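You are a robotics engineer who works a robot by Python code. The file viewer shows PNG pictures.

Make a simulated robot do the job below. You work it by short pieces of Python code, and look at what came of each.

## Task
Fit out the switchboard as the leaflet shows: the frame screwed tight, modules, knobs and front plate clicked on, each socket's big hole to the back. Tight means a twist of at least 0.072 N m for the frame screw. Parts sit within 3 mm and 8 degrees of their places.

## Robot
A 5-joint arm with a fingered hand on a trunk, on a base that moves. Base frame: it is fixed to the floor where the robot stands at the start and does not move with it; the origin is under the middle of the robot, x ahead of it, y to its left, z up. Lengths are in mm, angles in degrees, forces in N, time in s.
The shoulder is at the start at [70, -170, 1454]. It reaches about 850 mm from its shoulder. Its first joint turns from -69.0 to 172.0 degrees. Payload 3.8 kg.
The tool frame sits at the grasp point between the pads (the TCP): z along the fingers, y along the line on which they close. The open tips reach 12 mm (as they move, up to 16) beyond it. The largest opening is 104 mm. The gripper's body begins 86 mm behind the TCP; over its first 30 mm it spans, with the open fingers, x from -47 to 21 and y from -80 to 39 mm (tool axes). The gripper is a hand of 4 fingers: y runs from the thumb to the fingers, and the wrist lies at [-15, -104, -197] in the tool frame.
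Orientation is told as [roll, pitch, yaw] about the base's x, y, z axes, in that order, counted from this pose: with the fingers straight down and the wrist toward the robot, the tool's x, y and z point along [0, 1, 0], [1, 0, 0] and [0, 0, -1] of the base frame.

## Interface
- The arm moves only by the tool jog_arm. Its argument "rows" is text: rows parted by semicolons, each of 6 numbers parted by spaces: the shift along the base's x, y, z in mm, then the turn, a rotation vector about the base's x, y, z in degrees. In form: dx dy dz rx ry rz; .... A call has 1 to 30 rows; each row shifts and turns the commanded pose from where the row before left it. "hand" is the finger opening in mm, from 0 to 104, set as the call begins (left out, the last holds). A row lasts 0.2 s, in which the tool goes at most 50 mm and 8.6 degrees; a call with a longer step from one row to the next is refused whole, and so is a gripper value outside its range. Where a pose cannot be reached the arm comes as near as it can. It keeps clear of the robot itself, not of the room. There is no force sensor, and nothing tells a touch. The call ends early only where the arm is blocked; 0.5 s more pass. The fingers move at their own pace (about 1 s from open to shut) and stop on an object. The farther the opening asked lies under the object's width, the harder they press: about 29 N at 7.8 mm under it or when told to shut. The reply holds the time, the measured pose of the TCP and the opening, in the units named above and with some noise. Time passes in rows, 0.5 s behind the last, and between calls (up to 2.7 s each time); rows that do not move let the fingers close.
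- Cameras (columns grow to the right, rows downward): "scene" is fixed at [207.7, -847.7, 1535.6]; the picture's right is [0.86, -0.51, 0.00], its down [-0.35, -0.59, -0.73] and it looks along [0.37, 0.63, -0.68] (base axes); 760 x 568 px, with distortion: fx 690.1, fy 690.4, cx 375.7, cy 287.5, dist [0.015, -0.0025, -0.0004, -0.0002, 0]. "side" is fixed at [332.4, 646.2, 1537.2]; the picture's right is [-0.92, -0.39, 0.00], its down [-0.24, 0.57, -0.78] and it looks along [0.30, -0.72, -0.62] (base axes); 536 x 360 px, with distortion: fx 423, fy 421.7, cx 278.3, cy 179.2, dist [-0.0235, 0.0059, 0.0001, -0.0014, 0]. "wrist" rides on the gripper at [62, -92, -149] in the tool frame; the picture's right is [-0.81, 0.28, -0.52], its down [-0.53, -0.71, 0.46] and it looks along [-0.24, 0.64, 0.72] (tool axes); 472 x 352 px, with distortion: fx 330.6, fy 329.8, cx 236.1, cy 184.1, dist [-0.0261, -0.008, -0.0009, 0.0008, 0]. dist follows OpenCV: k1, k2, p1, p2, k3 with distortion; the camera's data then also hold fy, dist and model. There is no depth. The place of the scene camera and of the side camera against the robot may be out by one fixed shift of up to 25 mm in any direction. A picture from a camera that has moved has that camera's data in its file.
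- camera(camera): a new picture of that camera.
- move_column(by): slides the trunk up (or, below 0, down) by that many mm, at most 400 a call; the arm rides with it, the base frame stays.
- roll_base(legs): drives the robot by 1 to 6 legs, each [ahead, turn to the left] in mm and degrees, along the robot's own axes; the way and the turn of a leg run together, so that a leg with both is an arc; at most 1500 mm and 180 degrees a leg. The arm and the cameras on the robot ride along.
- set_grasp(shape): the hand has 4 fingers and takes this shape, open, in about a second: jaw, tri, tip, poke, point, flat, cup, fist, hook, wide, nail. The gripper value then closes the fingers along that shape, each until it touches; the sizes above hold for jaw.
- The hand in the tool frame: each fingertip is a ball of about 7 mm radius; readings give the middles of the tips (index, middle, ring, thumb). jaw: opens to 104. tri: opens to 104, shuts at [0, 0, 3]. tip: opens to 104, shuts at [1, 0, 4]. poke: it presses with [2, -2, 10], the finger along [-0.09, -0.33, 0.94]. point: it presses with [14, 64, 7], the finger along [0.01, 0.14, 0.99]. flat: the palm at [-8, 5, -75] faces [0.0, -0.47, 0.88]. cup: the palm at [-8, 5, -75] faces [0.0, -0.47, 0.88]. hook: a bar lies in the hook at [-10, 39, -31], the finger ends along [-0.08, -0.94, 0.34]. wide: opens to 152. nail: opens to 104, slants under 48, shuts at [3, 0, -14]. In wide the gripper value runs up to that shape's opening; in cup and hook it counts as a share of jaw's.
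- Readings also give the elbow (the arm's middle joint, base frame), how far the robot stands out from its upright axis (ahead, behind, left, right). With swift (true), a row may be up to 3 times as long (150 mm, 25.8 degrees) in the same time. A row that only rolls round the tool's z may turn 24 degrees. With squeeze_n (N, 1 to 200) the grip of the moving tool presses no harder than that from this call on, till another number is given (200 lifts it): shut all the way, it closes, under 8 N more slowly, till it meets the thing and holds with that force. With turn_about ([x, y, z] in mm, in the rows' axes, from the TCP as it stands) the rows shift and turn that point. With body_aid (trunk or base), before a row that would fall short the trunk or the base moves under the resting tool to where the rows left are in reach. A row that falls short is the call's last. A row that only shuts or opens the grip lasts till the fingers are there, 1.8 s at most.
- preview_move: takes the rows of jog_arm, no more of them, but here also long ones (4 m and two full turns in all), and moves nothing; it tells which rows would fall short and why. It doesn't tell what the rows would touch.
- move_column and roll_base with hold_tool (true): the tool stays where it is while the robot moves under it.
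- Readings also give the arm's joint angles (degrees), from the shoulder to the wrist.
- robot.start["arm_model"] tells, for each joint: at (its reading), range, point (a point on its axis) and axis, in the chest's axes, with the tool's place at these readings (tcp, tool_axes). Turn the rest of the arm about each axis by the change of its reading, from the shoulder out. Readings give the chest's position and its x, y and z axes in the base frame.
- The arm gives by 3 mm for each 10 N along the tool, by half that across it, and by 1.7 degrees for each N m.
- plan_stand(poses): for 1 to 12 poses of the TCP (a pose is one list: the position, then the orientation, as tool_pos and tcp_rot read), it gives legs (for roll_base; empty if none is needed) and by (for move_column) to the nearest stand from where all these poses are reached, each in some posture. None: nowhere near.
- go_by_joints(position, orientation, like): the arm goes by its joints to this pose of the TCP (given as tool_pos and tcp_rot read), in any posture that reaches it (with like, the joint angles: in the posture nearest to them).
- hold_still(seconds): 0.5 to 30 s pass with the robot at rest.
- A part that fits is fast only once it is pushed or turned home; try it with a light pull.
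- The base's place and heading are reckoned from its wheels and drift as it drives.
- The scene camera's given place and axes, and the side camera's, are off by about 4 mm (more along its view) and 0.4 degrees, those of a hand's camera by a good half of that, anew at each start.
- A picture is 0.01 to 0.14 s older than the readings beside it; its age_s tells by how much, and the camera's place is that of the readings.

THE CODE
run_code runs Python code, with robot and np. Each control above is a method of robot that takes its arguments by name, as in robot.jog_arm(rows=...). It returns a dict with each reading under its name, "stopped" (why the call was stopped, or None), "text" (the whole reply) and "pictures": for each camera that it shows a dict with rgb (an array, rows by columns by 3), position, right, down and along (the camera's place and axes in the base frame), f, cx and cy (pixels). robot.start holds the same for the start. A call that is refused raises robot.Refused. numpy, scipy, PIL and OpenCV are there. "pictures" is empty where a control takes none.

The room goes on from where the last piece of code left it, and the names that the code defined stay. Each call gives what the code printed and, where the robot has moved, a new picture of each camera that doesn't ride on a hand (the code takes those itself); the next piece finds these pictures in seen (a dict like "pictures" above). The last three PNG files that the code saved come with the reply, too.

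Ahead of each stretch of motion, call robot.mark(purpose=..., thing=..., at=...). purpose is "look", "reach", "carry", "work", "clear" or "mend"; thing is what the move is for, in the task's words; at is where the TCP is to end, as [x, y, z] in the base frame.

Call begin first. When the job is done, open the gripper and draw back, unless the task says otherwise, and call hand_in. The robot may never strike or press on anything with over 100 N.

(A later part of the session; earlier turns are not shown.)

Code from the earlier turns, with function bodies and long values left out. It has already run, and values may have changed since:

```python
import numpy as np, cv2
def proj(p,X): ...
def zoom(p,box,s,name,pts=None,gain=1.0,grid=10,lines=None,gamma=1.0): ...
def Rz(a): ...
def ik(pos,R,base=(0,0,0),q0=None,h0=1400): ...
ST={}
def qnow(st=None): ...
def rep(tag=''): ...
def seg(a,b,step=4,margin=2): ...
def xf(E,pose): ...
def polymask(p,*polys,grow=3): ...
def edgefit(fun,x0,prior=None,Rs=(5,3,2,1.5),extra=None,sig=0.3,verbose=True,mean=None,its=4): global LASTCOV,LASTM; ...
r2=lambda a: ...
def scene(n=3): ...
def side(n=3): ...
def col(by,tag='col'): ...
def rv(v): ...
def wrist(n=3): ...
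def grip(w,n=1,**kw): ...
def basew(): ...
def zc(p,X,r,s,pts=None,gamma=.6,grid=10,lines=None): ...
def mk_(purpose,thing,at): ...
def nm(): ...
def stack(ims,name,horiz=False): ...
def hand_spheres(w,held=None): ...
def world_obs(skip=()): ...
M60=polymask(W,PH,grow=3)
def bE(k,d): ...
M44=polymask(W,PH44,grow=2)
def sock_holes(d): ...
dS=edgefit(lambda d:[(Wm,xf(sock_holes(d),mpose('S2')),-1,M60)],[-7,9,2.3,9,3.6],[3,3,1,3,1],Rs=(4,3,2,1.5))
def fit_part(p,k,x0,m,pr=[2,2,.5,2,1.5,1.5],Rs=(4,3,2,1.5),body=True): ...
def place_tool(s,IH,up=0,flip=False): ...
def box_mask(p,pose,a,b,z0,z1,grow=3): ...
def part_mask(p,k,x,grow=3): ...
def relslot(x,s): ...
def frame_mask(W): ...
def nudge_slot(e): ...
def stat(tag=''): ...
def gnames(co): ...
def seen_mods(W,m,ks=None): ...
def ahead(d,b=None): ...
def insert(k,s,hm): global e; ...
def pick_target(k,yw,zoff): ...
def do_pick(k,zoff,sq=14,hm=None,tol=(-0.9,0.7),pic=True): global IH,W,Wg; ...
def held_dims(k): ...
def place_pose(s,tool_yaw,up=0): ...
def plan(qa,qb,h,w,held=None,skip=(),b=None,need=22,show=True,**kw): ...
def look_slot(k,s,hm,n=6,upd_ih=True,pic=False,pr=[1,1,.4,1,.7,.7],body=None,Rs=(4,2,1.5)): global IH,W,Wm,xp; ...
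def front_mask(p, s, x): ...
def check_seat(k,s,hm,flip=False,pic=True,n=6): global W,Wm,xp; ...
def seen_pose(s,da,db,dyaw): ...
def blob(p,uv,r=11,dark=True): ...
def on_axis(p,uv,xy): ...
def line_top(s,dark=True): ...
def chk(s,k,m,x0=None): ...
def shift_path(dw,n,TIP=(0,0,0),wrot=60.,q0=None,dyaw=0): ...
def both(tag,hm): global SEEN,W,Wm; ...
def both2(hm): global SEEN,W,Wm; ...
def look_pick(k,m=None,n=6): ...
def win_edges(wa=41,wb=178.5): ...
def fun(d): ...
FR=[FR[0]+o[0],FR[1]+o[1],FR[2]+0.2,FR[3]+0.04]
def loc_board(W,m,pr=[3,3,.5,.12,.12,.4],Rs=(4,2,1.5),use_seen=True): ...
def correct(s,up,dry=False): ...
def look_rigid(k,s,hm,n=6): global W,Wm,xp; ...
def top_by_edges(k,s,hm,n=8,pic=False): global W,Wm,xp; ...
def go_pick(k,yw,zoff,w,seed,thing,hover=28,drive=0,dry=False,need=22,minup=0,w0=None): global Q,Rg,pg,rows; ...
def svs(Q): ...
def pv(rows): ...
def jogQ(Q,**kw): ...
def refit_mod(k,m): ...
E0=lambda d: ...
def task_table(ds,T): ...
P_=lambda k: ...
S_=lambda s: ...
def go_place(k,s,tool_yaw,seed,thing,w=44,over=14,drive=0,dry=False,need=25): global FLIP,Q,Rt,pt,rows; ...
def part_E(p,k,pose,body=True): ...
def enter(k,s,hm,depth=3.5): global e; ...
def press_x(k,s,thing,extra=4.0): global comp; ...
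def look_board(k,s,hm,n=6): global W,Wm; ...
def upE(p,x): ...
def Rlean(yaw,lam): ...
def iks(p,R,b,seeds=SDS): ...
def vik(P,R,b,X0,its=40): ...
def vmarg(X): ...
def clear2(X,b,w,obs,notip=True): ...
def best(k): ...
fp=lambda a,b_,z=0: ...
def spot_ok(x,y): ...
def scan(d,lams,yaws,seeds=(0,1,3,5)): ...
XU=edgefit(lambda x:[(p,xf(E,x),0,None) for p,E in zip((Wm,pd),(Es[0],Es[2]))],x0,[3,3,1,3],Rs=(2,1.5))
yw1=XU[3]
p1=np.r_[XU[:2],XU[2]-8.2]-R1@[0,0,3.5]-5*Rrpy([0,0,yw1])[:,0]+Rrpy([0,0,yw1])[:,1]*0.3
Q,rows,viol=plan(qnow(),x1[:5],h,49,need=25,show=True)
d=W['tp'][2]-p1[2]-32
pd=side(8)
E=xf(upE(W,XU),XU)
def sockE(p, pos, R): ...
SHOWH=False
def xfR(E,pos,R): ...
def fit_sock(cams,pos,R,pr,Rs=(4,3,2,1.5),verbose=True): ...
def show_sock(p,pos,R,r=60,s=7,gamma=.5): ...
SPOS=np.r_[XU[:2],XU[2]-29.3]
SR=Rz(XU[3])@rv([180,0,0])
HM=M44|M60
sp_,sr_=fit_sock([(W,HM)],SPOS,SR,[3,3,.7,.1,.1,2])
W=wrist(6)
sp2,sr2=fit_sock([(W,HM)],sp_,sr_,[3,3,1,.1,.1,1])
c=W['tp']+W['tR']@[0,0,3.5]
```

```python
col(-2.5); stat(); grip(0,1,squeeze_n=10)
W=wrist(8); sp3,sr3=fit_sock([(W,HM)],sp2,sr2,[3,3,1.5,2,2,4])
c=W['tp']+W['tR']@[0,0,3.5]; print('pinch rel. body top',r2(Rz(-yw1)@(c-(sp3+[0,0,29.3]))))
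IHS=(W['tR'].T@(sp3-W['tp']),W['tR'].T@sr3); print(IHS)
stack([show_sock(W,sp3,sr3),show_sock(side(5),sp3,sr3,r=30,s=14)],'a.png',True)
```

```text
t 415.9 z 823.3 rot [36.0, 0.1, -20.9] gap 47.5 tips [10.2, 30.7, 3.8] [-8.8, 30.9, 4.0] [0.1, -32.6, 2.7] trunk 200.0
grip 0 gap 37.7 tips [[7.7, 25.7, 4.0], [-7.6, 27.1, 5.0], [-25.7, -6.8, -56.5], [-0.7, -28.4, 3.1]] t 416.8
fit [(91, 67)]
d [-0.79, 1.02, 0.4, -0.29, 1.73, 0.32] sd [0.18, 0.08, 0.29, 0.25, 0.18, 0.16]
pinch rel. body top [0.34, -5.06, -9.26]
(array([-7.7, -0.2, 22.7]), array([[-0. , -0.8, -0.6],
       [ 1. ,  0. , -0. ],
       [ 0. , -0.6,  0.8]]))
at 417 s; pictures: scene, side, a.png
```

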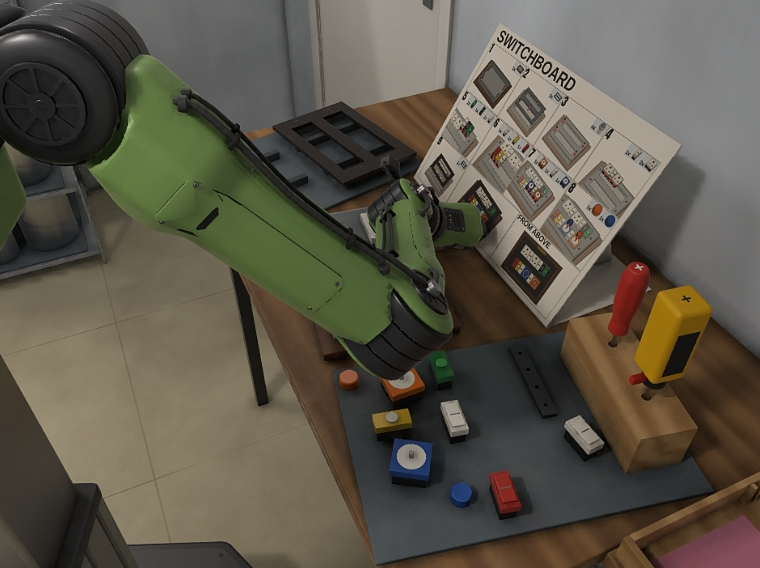

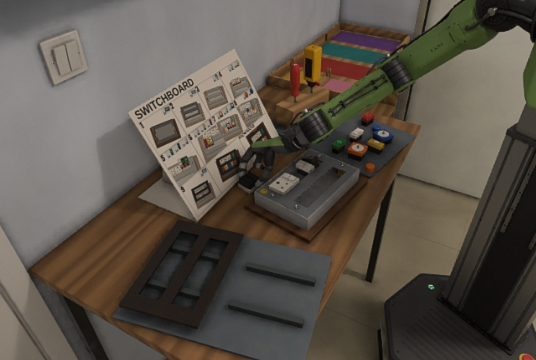

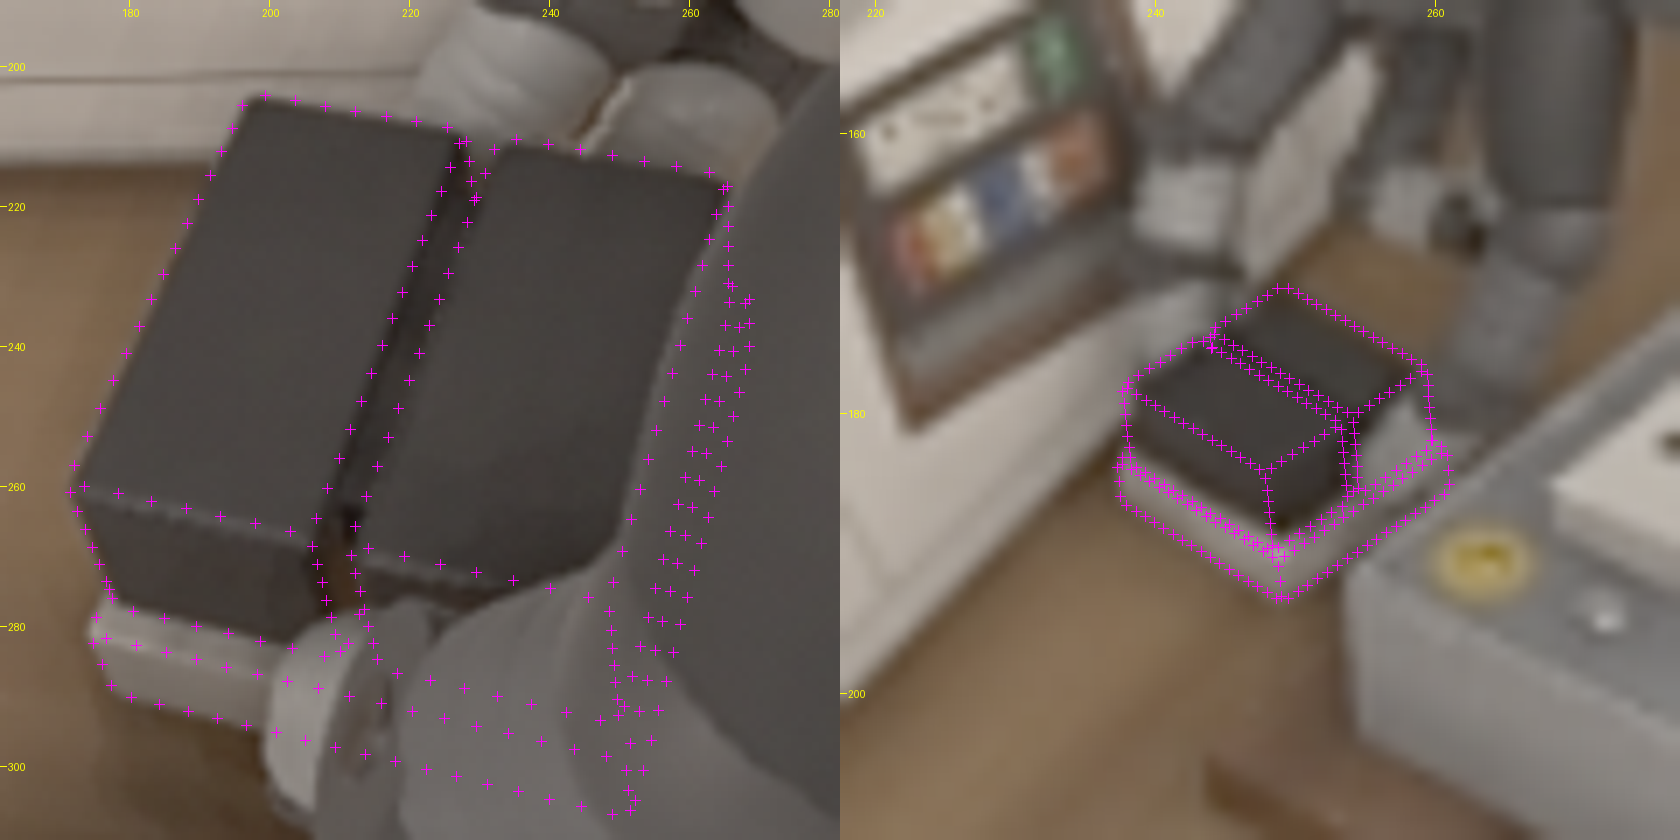

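```python
_hs0=hand_spheres if '_hs0' not in globals() else _hs0
def hand_spheres(w,held=None):
    if isinstance(held,np.ndarray):
        H,N=_hs0(w,None); return np.vstack([H,held]),N+['held']*len(held)
    return _hs0(w,held)
CORN=np.array([[sx*a/2,sy*b_/2,z] for a,b_,zs in ((45,44.36,(0,-10.2)),(39.5,41.95,(-29.3,))) for z in zs for sx in(-1,1) for sy in(-1,1)])
def held_sph(ih):
    P=np.array([[sx*17.5,sy*17.2,z] for sx in(-1,0,1) for sy in(-1,0,1) for z in(-5,-24.3)]); return np.c_[P@ih[1].T+ih[0],np.full(len(P),6.5)]
ZT=799.6
def set_pose(ih,xy,R,zs=ZT):
    C=(CORN@ih[1].T+ih[0])@R.T; cen=R@(ih[0]+ih[1]@[0,0,-14.6]); return np.r_[np.array(xy)-cen[:2],zs-C[:,2].min()]
EXTRA=[('strip',np.array([687.5,-441.5,811]),np.array([10,61,5]),-17.8),('blackloose',np.r_[fp(36,-64)[:2],866],np.array([25,14,14]),FR[3])]
_wo0=world_obs if '_wo0' not in globals() else _wo0
def world_obs(skip=()): return _wo0(skip)+EXTRA
obs=world_obs()
for yw,lam,xy in ((28,-42,(720,-328)),(30,-42,(720,-326)),(32,-43,(718,-324)),(32,-43,(720,-320))):
    R2=Rlean(yw,lam); p2=set_pose(IHS,xy,R2); x2,e=ik(p2,R2,basew(),[-35,66,110,-77,56],1255); print(yw,lam,p2,x2,r2(e),clear2(x2[None],basew(),50,obs),'turned',np.degrees(np.arccos(-(R2@IHS[1])[2,2])))
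```

```text
28 -42 [ 716.8 -322.2  833.3] [ -31.3   62.9  109.6  -80.5   52.9 1255.3] 0.0 (array([6.9]), ['cam/blackloose']) turned 78.96591828477435
30 -42 [ 716.6 -320.3  833.3] [ -32.9   64.3  110.4  -79.    53.7 1253.6] 0.0 (array([9.8]), ['cam/blackloose']) turned 78.96591828477435
32 -43 [ 714.4 -318.3  833. ] [ -34.9   66.7  112.4  -79.4   54.7 1244.7] 0.0 (array([13.1]), ['cam/blackloose']) turned 79.9657465573808
32 -43 [ 716.4 -314.3  833. ] [ -33.5   65.8  112.1  -79.6   53.2 1243.5] 0.0 (array([10.6]), ['cam/blackloose']) turned 79.9657465573808
at 417 s; pictures: none, as the robot has not moved
```

```python
YW2=33; R2=Rlean(YW2,-43); p2=set_pose(IHS,(718,-326),R2); x2,e=ik(p2,R2,basew(),[-35,66,110,-77,56],1255); print(p2,x2,clear2(x2[None],basew(),50,obs))
h=ST['chest position'][2]; UP=55
Q,rows,viol=plan(qnow(),x2[:5],h+UP,40,held=held_sph(IHS),need=22,show=True)
```

```text
[ 714.3 -320.4  833. ] [ -36.8   68.2  112.7  -78.2   56.4 1245. ] (array([15.1]), ['thumb/box'])
plan cost 4.5 viol 0.2 rows 15 maxstep 17 mm 7.6 deg 4.7 joint
   0 [ 757. -137.  877.] tilt 36 [-11.  45.  90. -49. 116.] 19 held leaflet
   1 [ 754. -144.  878.] tilt 33 [-12.  45.  91. -50. 113.] 22 held leaflet
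   2 [ 751. -152.  880.] tilt 30 [-13.  47.  93. -52. 110.] 24 held leaflet
   3 [ 747. -163.  882.] tilt 26 [-14.  48.  94. -54. 106.] 27 held leaflet
   4 [ 743. -176.  884.] tilt 21 [-16.  49.  96. -56. 101.] 31 held leaflet
   5 [ 739. -190.  887.] tilt 17 [-18.  51.  98. -59.  97.] 34 held leaflet
   6 [ 735. -206.  890.] tilt 14 [-20.  53. 101. -62.  92.] 37 held leaflet
   7 [ 731. -222.  895.] tilt 12 [-22.  55. 103. -64.  88.] 41 held leaflet
   8 [ 728. -238.  900.] tilt 14 [-24.  57. 105. -67.  83.] 45 held leaflet
   9 [ 725. -254.  905.] tilt 18 [-27.  59. 106. -69.  78.] 48 held leaflet
   10 [ 722. -269.  911.] tilt 23 [-29.  61. 108. -71.  74.] 52 held leaflet
   11 [ 720. -282.  916.] tilt 28 [-31.  63. 109. -73.  69.] 55 held leaflet
   12 [ 718. -294.  921.] tilt 32 [-33.  64. 110. -75.  65.] 58 held leaflet
   13 [ 716. -305.  926.] tilt 36 [-34.  66. 111. -76.  62.] 61 held leaflet
   14 [ 715. -313.  930.] tilt 40 [-36.  67. 112. -77.  59.] 63 held leaflet
   15 [ 714. -320.  934.] tilt 43 [-37.  68. 113. -78.  56.] 65 held leaflet
at 417 s; pictures: none, as the robot has not moved
```

```python
robot.mark(**mk_('mend','socket module (turn it onto its side on the table)',p2))
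col(UP); jogQ(Q); rep()
W=wrist(6); pos,Rm=W['tp']+W['tR']@IHS[0],W['tR']@IHS[1]; pos,Rm=fit_sock([(W,HM)],pos,Rm,[1.5,1.5,1.5,3,3,3])
IHS=(W['tR'].T@(pos-W['tp']),W['tR'].T@Rm); low=(CORN@Rm.T+pos)[:,2].min(); print('lowest',low,'turned',np.degrees(np.arccos(-Rm[2,2])),'axis tilt',np.degrees(np.arcsin(Rm[2,0])))
if abs(W['tp'][0]-p2[0])<5 and abs(W['tp'][1]-p2[1])<5 and ST['finger_gap']>30: col(-(low-ZT-22)); rep()
W=wrist(6); ps=scene(5); pd=side(5); pos,Rm=W['tp']+W['tR']@IHS[0],W['tR']@IHS[1]
stack([show_sock(W,pos,Rm,r=100,s=4),show_sock(ps,pos,Rm,r=80,s=5)],'a.png',True)
```

```text
t 421.6 tcp [712.9, -316.4, 931.8] [-43.3, -0.3, 33.4] gap 36.6 q [-37.1  68.9 113.6 -79.   56.9] h 1339.8 base [  77.4 -303.4   61.6] model err [ 1.3  0.7 -0.1] [0.02, -0.07, -0.07] 
fit [(79, 65)]
d [1.18, 0.14, -0.52, 2.53, 0.77, 0.24] sd [0.3, 0.16, 0.2, 0.26, 0.25, 0.21]
lowest 897.4887910443829 turned 77.73382719100638 axis tilt 0.48097067634447654
 t 423.0 tcp [713.8, -317.8, 856.9] [-43.1, -0.1, 33.3] gap 36.6 q [-36.9  68.5 113.2 -78.6  56.7] h 1267.2 base [  77.4 -303.4   61.6] model err [ 1.7 -0.2 -0.4] [-0.09, 0.02, -0.04]
at 423 s; pictures: scene, side, a.png
```

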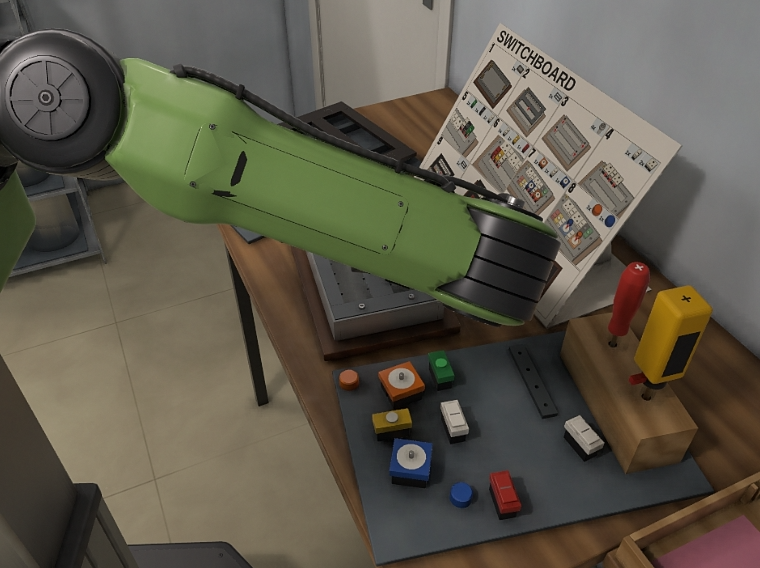

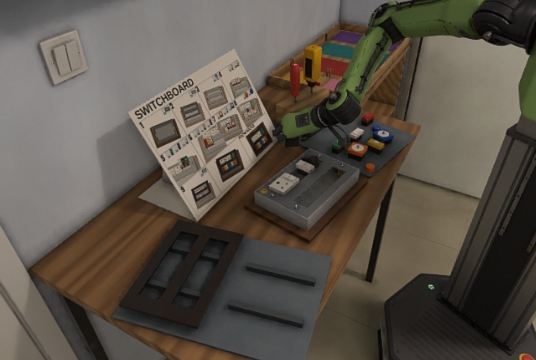

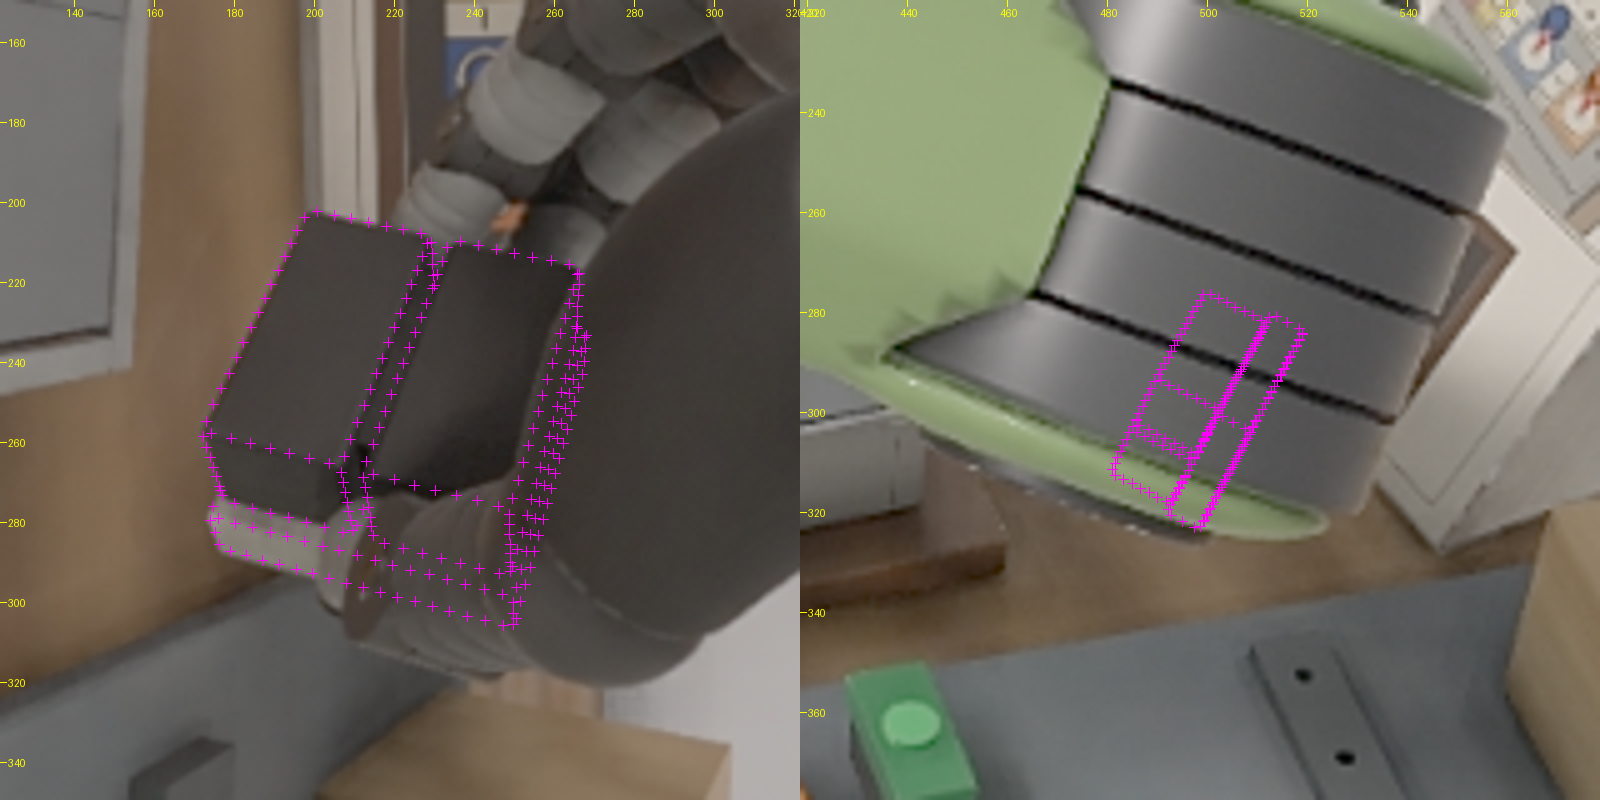

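```python
low=(CORN@Rm.T+pos)[:,2].min(); z0=W['tp'][2]; print(low)
col(-(low-ZT+0.8)); W=wrist(5); print('moved',W['tp'][2]-z0,'asked',-(low-ZT+.8))
pos,Rm=fit_sock([(W,HM)],W['tp']+W['tR']@IHS[0],W['tR']@IHS[1],[1.5,1.5,1.5,3,3,3]); print('lowest',(CORN@Rm.T+pos)[:,2].min(),'turned',np.degrees(np.arccos(-Rm[2,2])))
grip(56,2,squeeze_n=10)
W=wrist(8); pd=side(5)
def side_pose(pos,Rm,ang=93.6):
    a=Rm[:,0]*[1,1,0]; a/=np.linalg.norm(a); n=Rm[:,2]*[1,1,0]; n-=a*(a@n); n/=np.linalg.norm(n)
    z=n*np.sin(np.radians(ang))-np.array([0,0,1.])*np.cos(np.radians(ang)); R=np.c_[a,np.cross(z,a),z]
    C=CORN@Rm.T+pos; i=np.argsort(C[:,2])[:2]; piv=C[i].mean(0); pl=CORN[i].mean(0); p=piv-R@pl; p[2]+=ZT-(CORN@R.T+p)[:,2].min(); return p,R
pos,Rm=side_pose(pos,Rm)
stack([show_sock(W,pos,Rm,r=80,s=6),show_sock(pd,pos,Rm,r=40,s=12)],'a.png',True)
```

```text
822.313582216507
moved -23.756720809152398 asked -23.513582216507007
fit [(65, 46)]
d [-0.69, 0.03, 0.91, -1.01, 1.0, 0.55] sd [0.31, 0.18, 0.2, 0.24, 0.25, 0.19]
lowest 799.2076089114081 turned 77.78682524913762
grip 56 gap 55.0 tips [[9.4, 33.8, 4.2], [-7.5, 35.1, 3.9], [-25.4, -7.0, -55.9], [-0.7, -36.5, 2.8]] t 425.3
at 425 s; pictures: scene, side, a.png
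```

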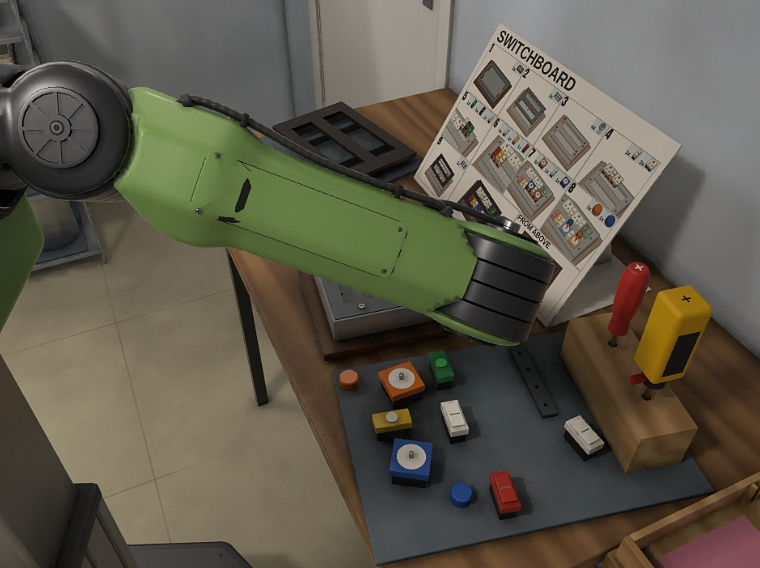

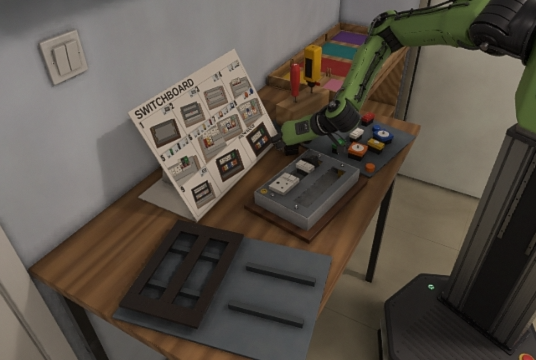

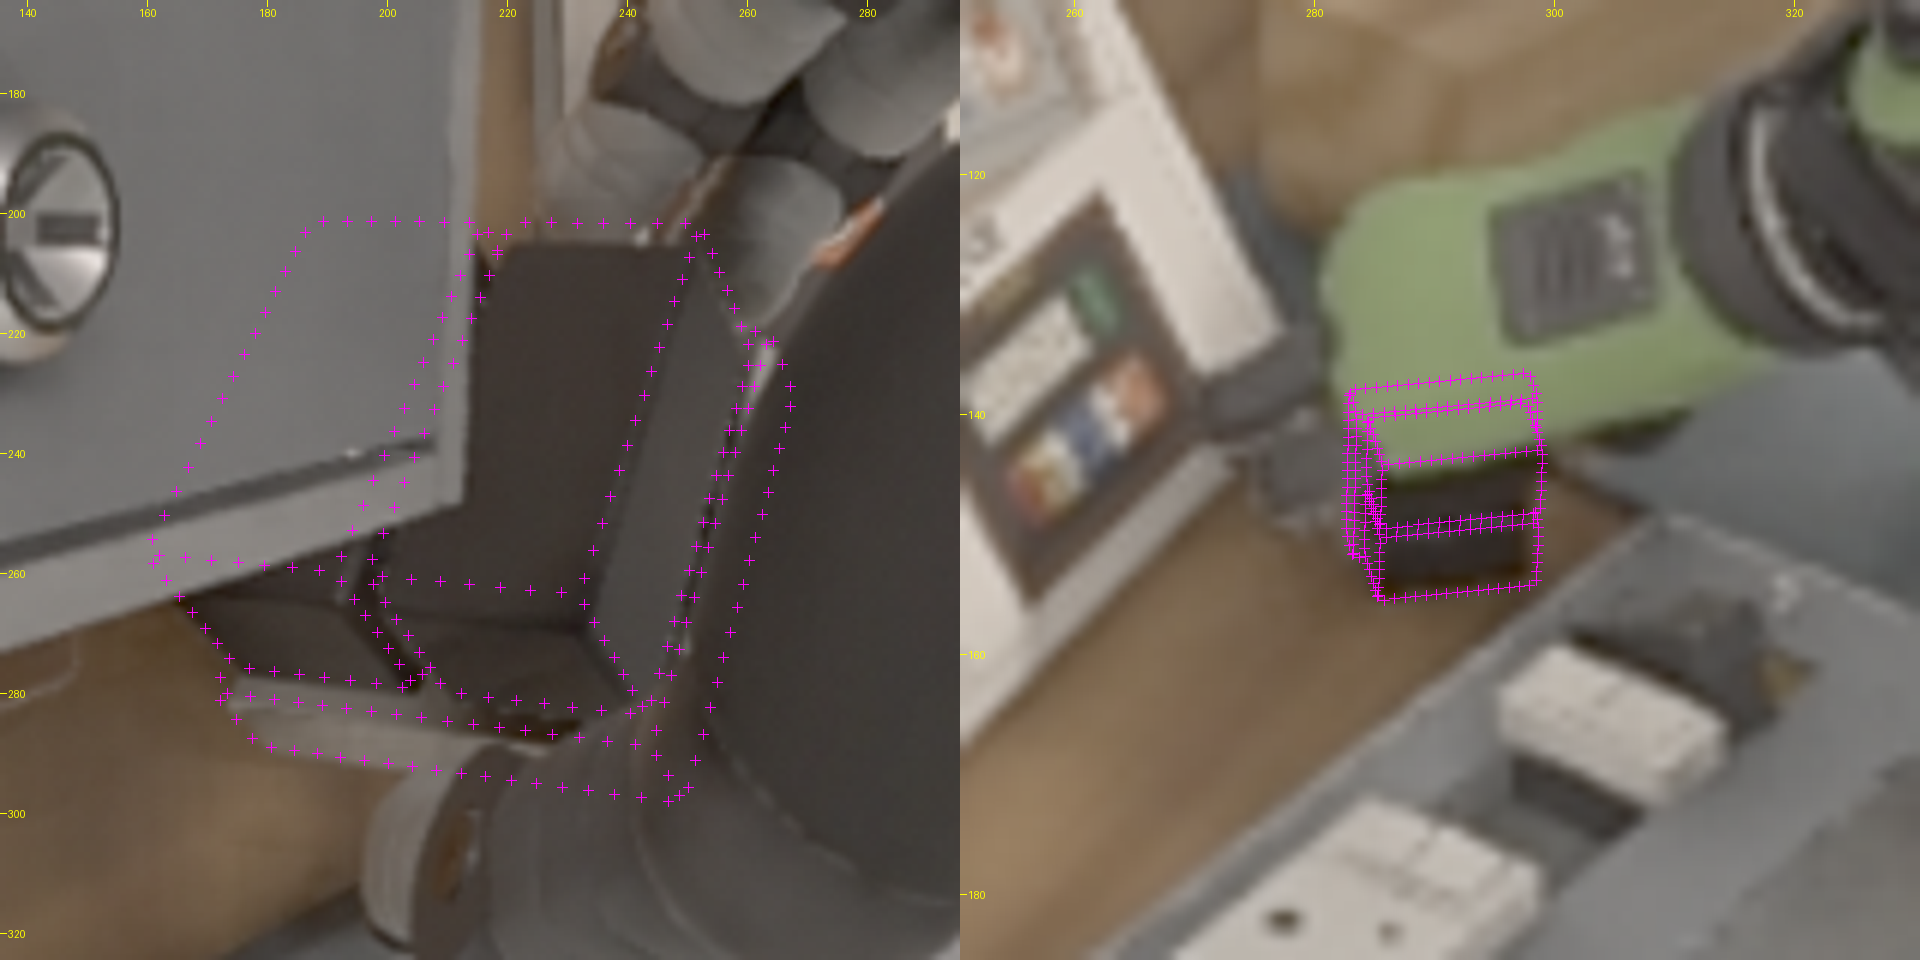

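```python
mb=polymask(W,[(0,0),(217,0),(216,250),(0,320)])
pos0=pos-2.5*np.array([np.cos(np.radians(33)),np.sin(np.radians(33)),0])
pos,Rm=fit_sock([(W,HM|mb)],pos0,Rm,[2,2,.4,1.5,1.5,2]); print(pos,'turned',np.degrees(np.arccos(-Rm[2,2])),'lowest',(CORN@Rm.T+pos)[:,2].min())
SPOS,SR=pos,Rm; yw2=np.degrees(np.arctan2(Rm[1,0],Rm[0,0])); print('yaw',yw2)
up_b=np.sign(Rm[2,1]); pin=pos+Rm@[0,up_b*8,-5.5]; print(pin)
obs=world_obs()
for lam in (22,25,28,31):
    R3=Rlean(yw2,lam); p3=pin-R3@[0,0,3.7]+R3@[0,.6,0]; x3,e=ik(p3,R3,basew(),[-46,68,68,20,107],1329); print(lam,p3,x3,r2(e),clear2(x3[None],basew(),56,obs))
stack([show_sock(W,pos,Rm,r=80,s=6)],'a.png',True)
```

```text
fit [(55, 38)]
d [2.87, -0.33, 0.15, 1.18, 0.05, 4.39] sd [0.53, 0.35, 0.32, 0.21, 0.26, 0.28]
[ 722.1 -332.9  822.3] turned 92.60079287169673 lowest 799.4106195160365
yaw 37.188038991170046
[ 718.4 -328.2  830. ]
22 [ 719.8 -329.   833.5] [ -48.3   72.2   69.5   22.1  104.4 1317.9] 0.0 (array([10.7]), ['fore/reddriver'])
25 [ 719.9 -329.1  833.4] [ -47.6   71.9   67.2   26.5  106.  1311.8] 0.0 (array([2.8]), ['fore/reddriver'])
28 [ 720.  -329.3  833.3] [ -46.9   71.6   65.1   30.7  107.5 1305. ] 0.01 (array([-4.3]), ['fore/reddriver'])
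31 [ 720.1 -329.4  833.2] [ -46.2   71.4   62.9   34.9  109.2 1297.5] 0.01 (array([-10.3]), ['fore/reddriver'])
at 425 s; pictures: a.png
```

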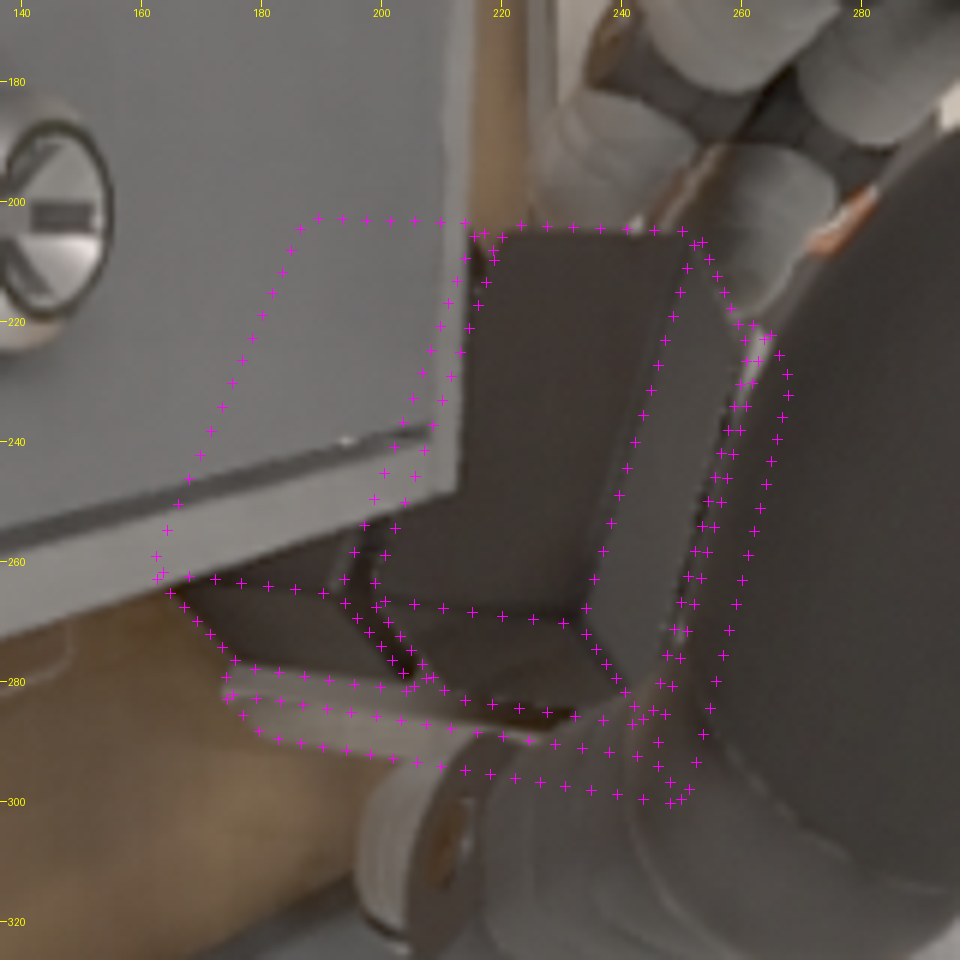

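```python
for yw,lam in ((33,20),(33,22),(33,24),(32,23),(31,25)):
    R3=Rlean(yw,lam); p3=pin-R3@[0,0,3.7]+R3@[0,.6,0]; x3,e=ik(p3,R3,basew(),[-46,68,68,20,107],1329); print(yw,lam,p3,x3,r2(e),clear2(x3[None],basew(),56,obs))
R3=Rlean(33,22); p3=pin-R3@[0,0,3.7]+R3@[0,.6,0]; x3,e=ik(p3,R3,basew(),[-46,68,68,20,107],1329)
cen=pos+Rm@[0,0,-14.6]; EXTRA.append(('sock',np.r_[cen[:2],822],np.array([22.5,16,22.5]),yw2))
h=ST['chest position'][2]; UP=x3[5]+40-h; print(UP)
Q,rows,viol=plan(qnow(),x3[:5],h+UP,56,need=22,show=True)
```

```text
33 20 [ 719.6 -329.   833.5] [ -47.8   70.7   72.1   15.1  104.8 1329.7] 0.0 (array([23.8]), ['ring/leaflet'])
33 22 [ 719.7 -329.1  833.5] [ -47.3   70.3   70.6   18.   105.7 1326.9] 0.0 (array([20.5]), ['fore/reddriver'])
33 24 [ 719.8 -329.2  833.4] [ -46.9   70.    69.1   20.9  106.6 1323.7] 0.0 (array([15.5]), ['fore/reddriver'])
32 23 [ 719.7 -329.2  833.4] [ -46.9   69.7   70.1   18.5  106.4 1327.5] 0.0 (array([20.4]), ['fore/reddriver'])
31 25 [ 719.8 -329.3  833.4] [ -46.1   68.9   68.8   20.4  107.5 1326.8] 0.0 (array([18.1]), ['fore/reddriver'])
123.59421120953152
plan cost 5.1 viol 0.4 rows 14 maxstep 13 mm 5.2 deg 8.5 joint
   0 [ 712. -320.  956.] tilt 43 [-37.  68. 113. -78.  56.] 82 tip leaflet
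   1 [ 715. -315.  946.] tilt 40 [-38.  69. 112. -74.  60.] 76 tip leaflet
   2 [ 718. -311.  935.] tilt 35 [-39.  69. 110. -68.  65.] 68 tip leaflet
   3 [ 721. -306.  923.] tilt 31 [-41.  70. 107. -62.  69.] 59 tip leaflet
   4 [ 724. -303.  912.] tilt 26 [-42.  71. 105. -54.  74.] 51 tip leaflet
   5 [ 727. -300.  902.] tilt 21 [-44.  72. 102. -47.  79.] 43 tip sock
   6 [ 730. -299.  893.] tilt 16 [-46.  74.  98. -38.  83.] 34 tip sock
   7 [ 732. -299.  887.] tilt 11 [-47.  75.  95. -30.  87.] 28 tip sock
   8 [ 733. -300.  883.] tilt 7 [-48.  76.  91. -21.  91.] 25 tip sock
   9 [ 733. -302.  880.] tilt 3 [-49.  77.  87. -13.  94.] 23 tip sock
   10 [ 732. -306.  879.] tilt 4 [-50.  77.  83.  -5.  97.] 22 tip sock
   11 [ 731. -311.  879.] tilt 9 [-50.  76.  80.   2. 100.] 22 tip sock
   12 [ 728. -317.  878.] tilt 14 [-49.  74.  76.   9. 102.] 22 tip sock
   13 [ 724. -324.  876.] tilt 18 [-48.  72.  73.  14. 104.] 21 tip sock
   14 [ 720. -329.  873.] tilt 22 [-47.  70.  71.  18. 106.] 17 tip sock
at 425 s; pictures: none, as the robot has not moved
```

```python
robot.mark(**mk_('mend','socket module (regrasp to turn it face up)',p3))
col(UP); jogQ(Q); rep()
W=wrist(8); ps=scene(6); pd=side(6); SHOWH=True
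pos,Rm=fit_sock([(W,HM)],SPOS,SR,[3,3,.7,1.5,1.5,4]); print(pos,np.degrees(np.arctan2(Rm[1,0],Rm[0,0])))
stack([show_sock(W,pos,Rm,r=70,s=5),show_sock(ps,pos,Rm,r=35,s=10),show_sock(pd,pos,Rm,r=28,s=10)],'a.png',True)
```

```text
t 430.5 tcp [721.8, -326.1, 873.3] [21.8, 0.1, 33.5] gap 55.5 q [-47.5  70.6  70.8  17.8 105.7] h 1366.1 base [  78.  -302.8   61.6] model err [ 1.6 -0.   0.3] [-0.02, 0.02, 0.1] 
fit [(88, 76)]
d [1.74, 0.5, -1.7, -1.04, 0.17, -0.27] sd [0.1, 0.11, 0.33, 0.22, 0.18, 0.18]
[ 723.7 -332.4  820.8] 36.923326330086255
at 430 s; pictures: scene, side, a.png
```

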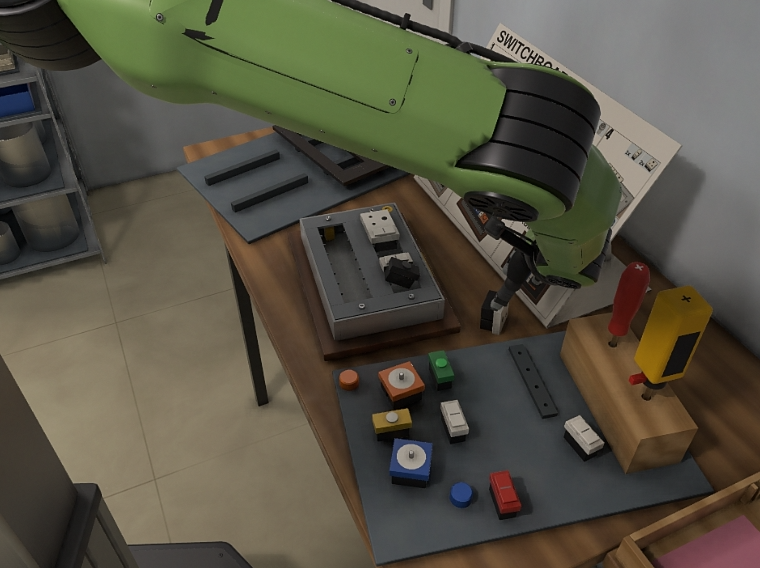

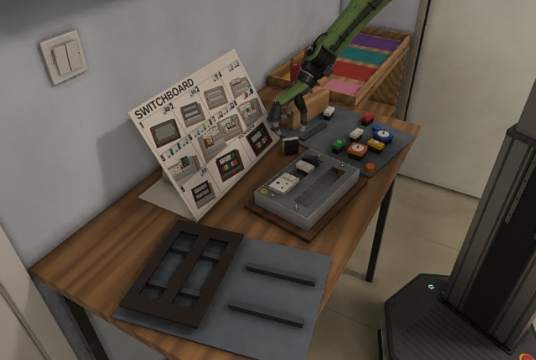

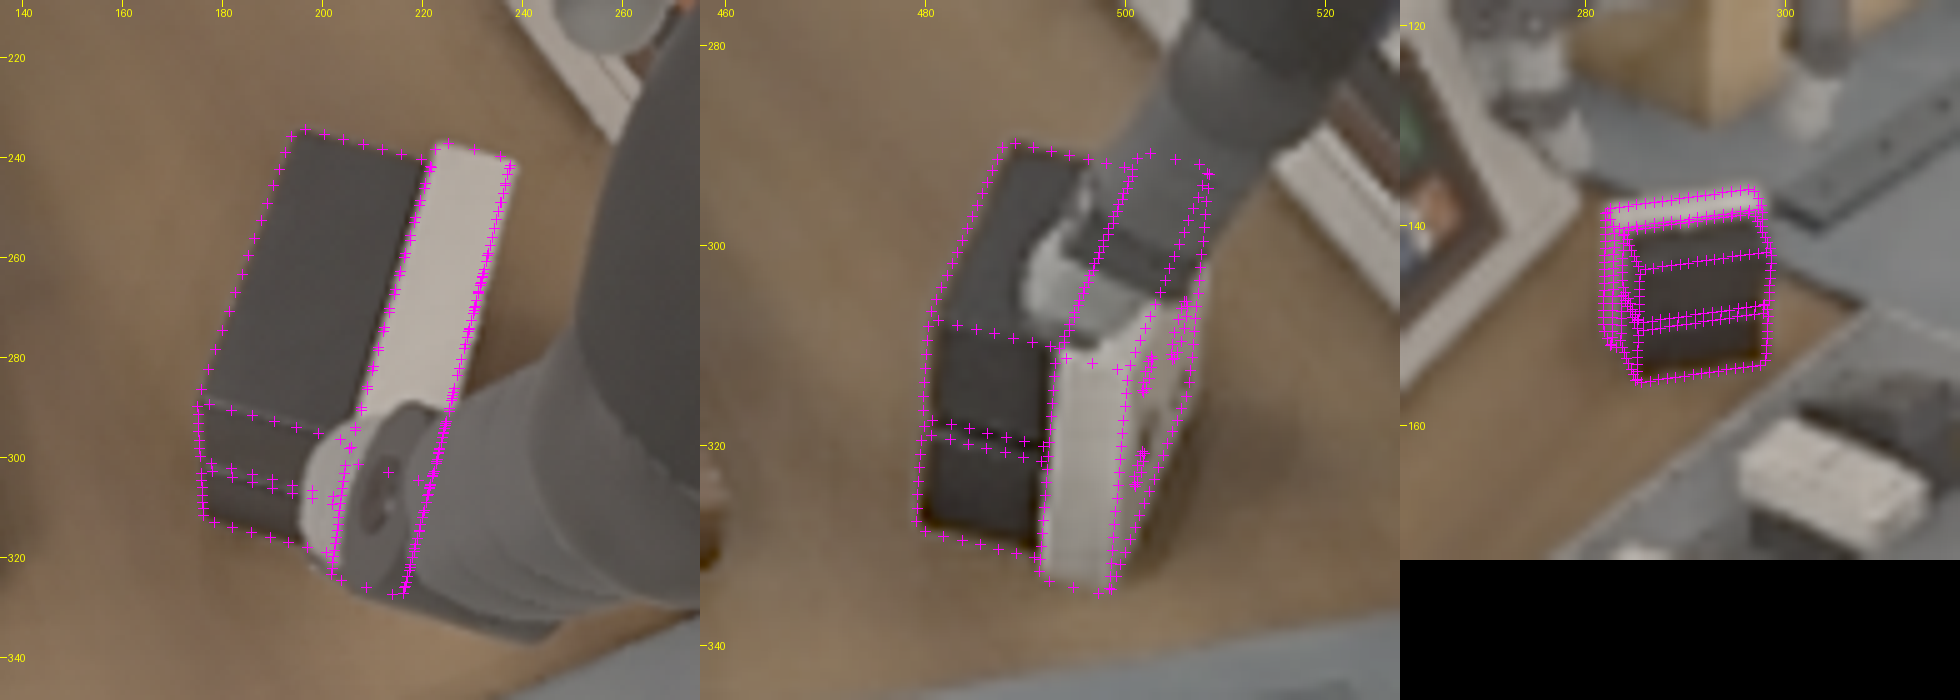

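```python
PS_black=ps; PD_black=pd
stack([zoom(ps,(365,235,435,305),13,None,gamma=.45),zoom(ps,(485,295,520,340),20,None,gamma=.7,grid=0)],'a.png',True)
stack([zoom(pd,(285,140,335,190),18,None,gamma=.4)],'b.png',True)
pin=pos+Rm@[0,up_b*8,-5.5]; c=W['tp']+W['tR']@[0,-.6,3.7]; print(r2(Rz(-33)@(pin-c)))
```

```text
[0.13, 0.3, -40.82]
at 430 s; pictures: a.png, b.png
```

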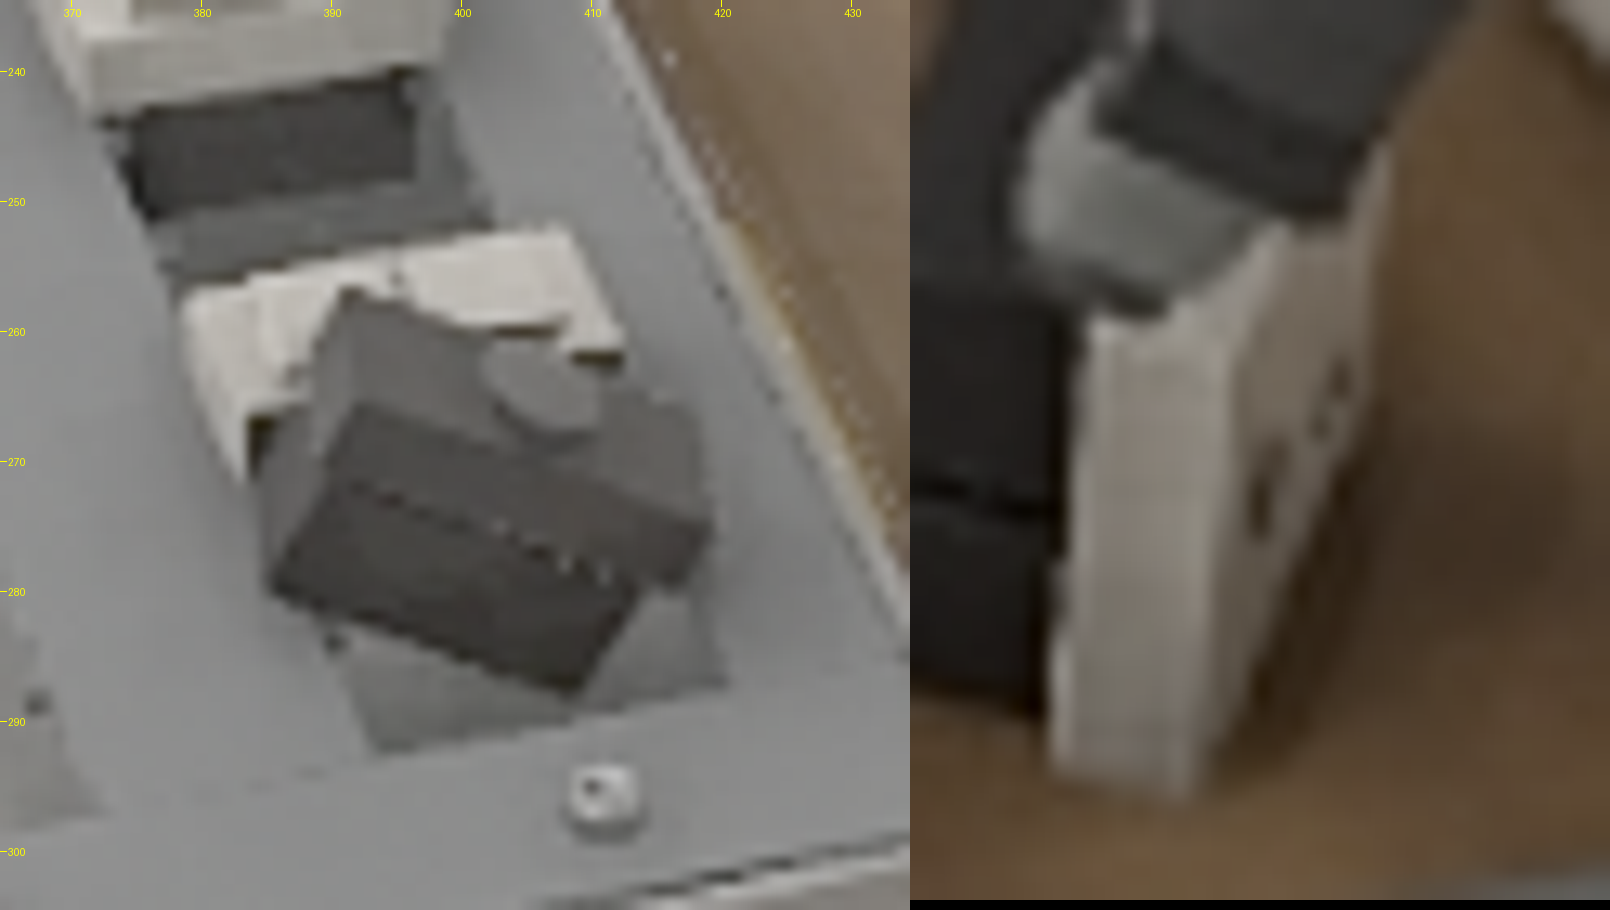

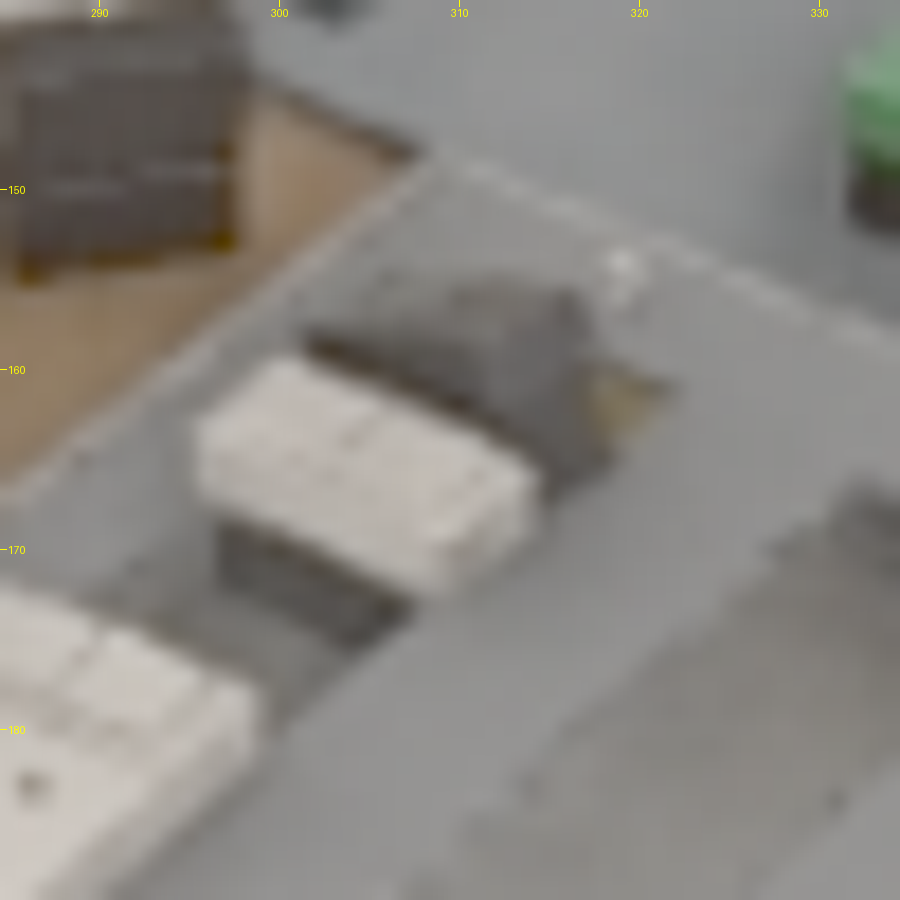

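```python
SHOWH=False
col(-40.5); W=wrist(5); pos,Rm=fit_sock([(W,HM)],pos,Rm,[2,2,1,1,1,1.5])
pin=pos+Rm@[0,up_b*8,-5.5]; c=W['tp']+W['tR']@[0,-.6,3.7]; print(r2(Rz(-33)@(pin-c)))
assert np.abs(pin-c).max()<3.5
grip(0,1,squeeze_n=10)
W=wrist(8); pos,Rm=fit_sock([(W,HM)],pos,Rm,[2,2,1,3,3,5]); IHS=(W['tR'].T@(pos-W['tp']),W['tR'].T@Rm); print(IHS,'turned',np.degrees(np.arccos(-Rm[2,2])))
stack([show_sock(W,pos,Rm,r=70,s=6)],'a.png',True)
```

```text
fit [(99, 78)]
d [-0.08, 1.07, -2.18, -0.25, 0.13, -0.4] sd [0.13, 0.15, 0.42, 0.17, 0.15, 0.12]
[0.92, 0.25, -3.15]
grip 0 gap 40.1 tips [[9.9, 26.7, 4.5], [-8.8, 26.6, 3.7], [-24.9, -7.5, -57.0], [0.3, -28.4, 2.5]] t 432.6
fit [(93, 79)]
d [0.92, 0.84, -0.32, 0.49, 0.26, 1.1] sd [0.12, 0.14, 0.41, 0.16, 0.15, 0.12]
(array([-9. ,  2.4, 11.7]), array([[ 0.1,  0.4, -0.9],
       [ 1. , -0. ,  0.1],
       [ 0. , -0.9, -0.4]])) turned 92.90150928231515
at 433 s; pictures: scene, side, a.png
```

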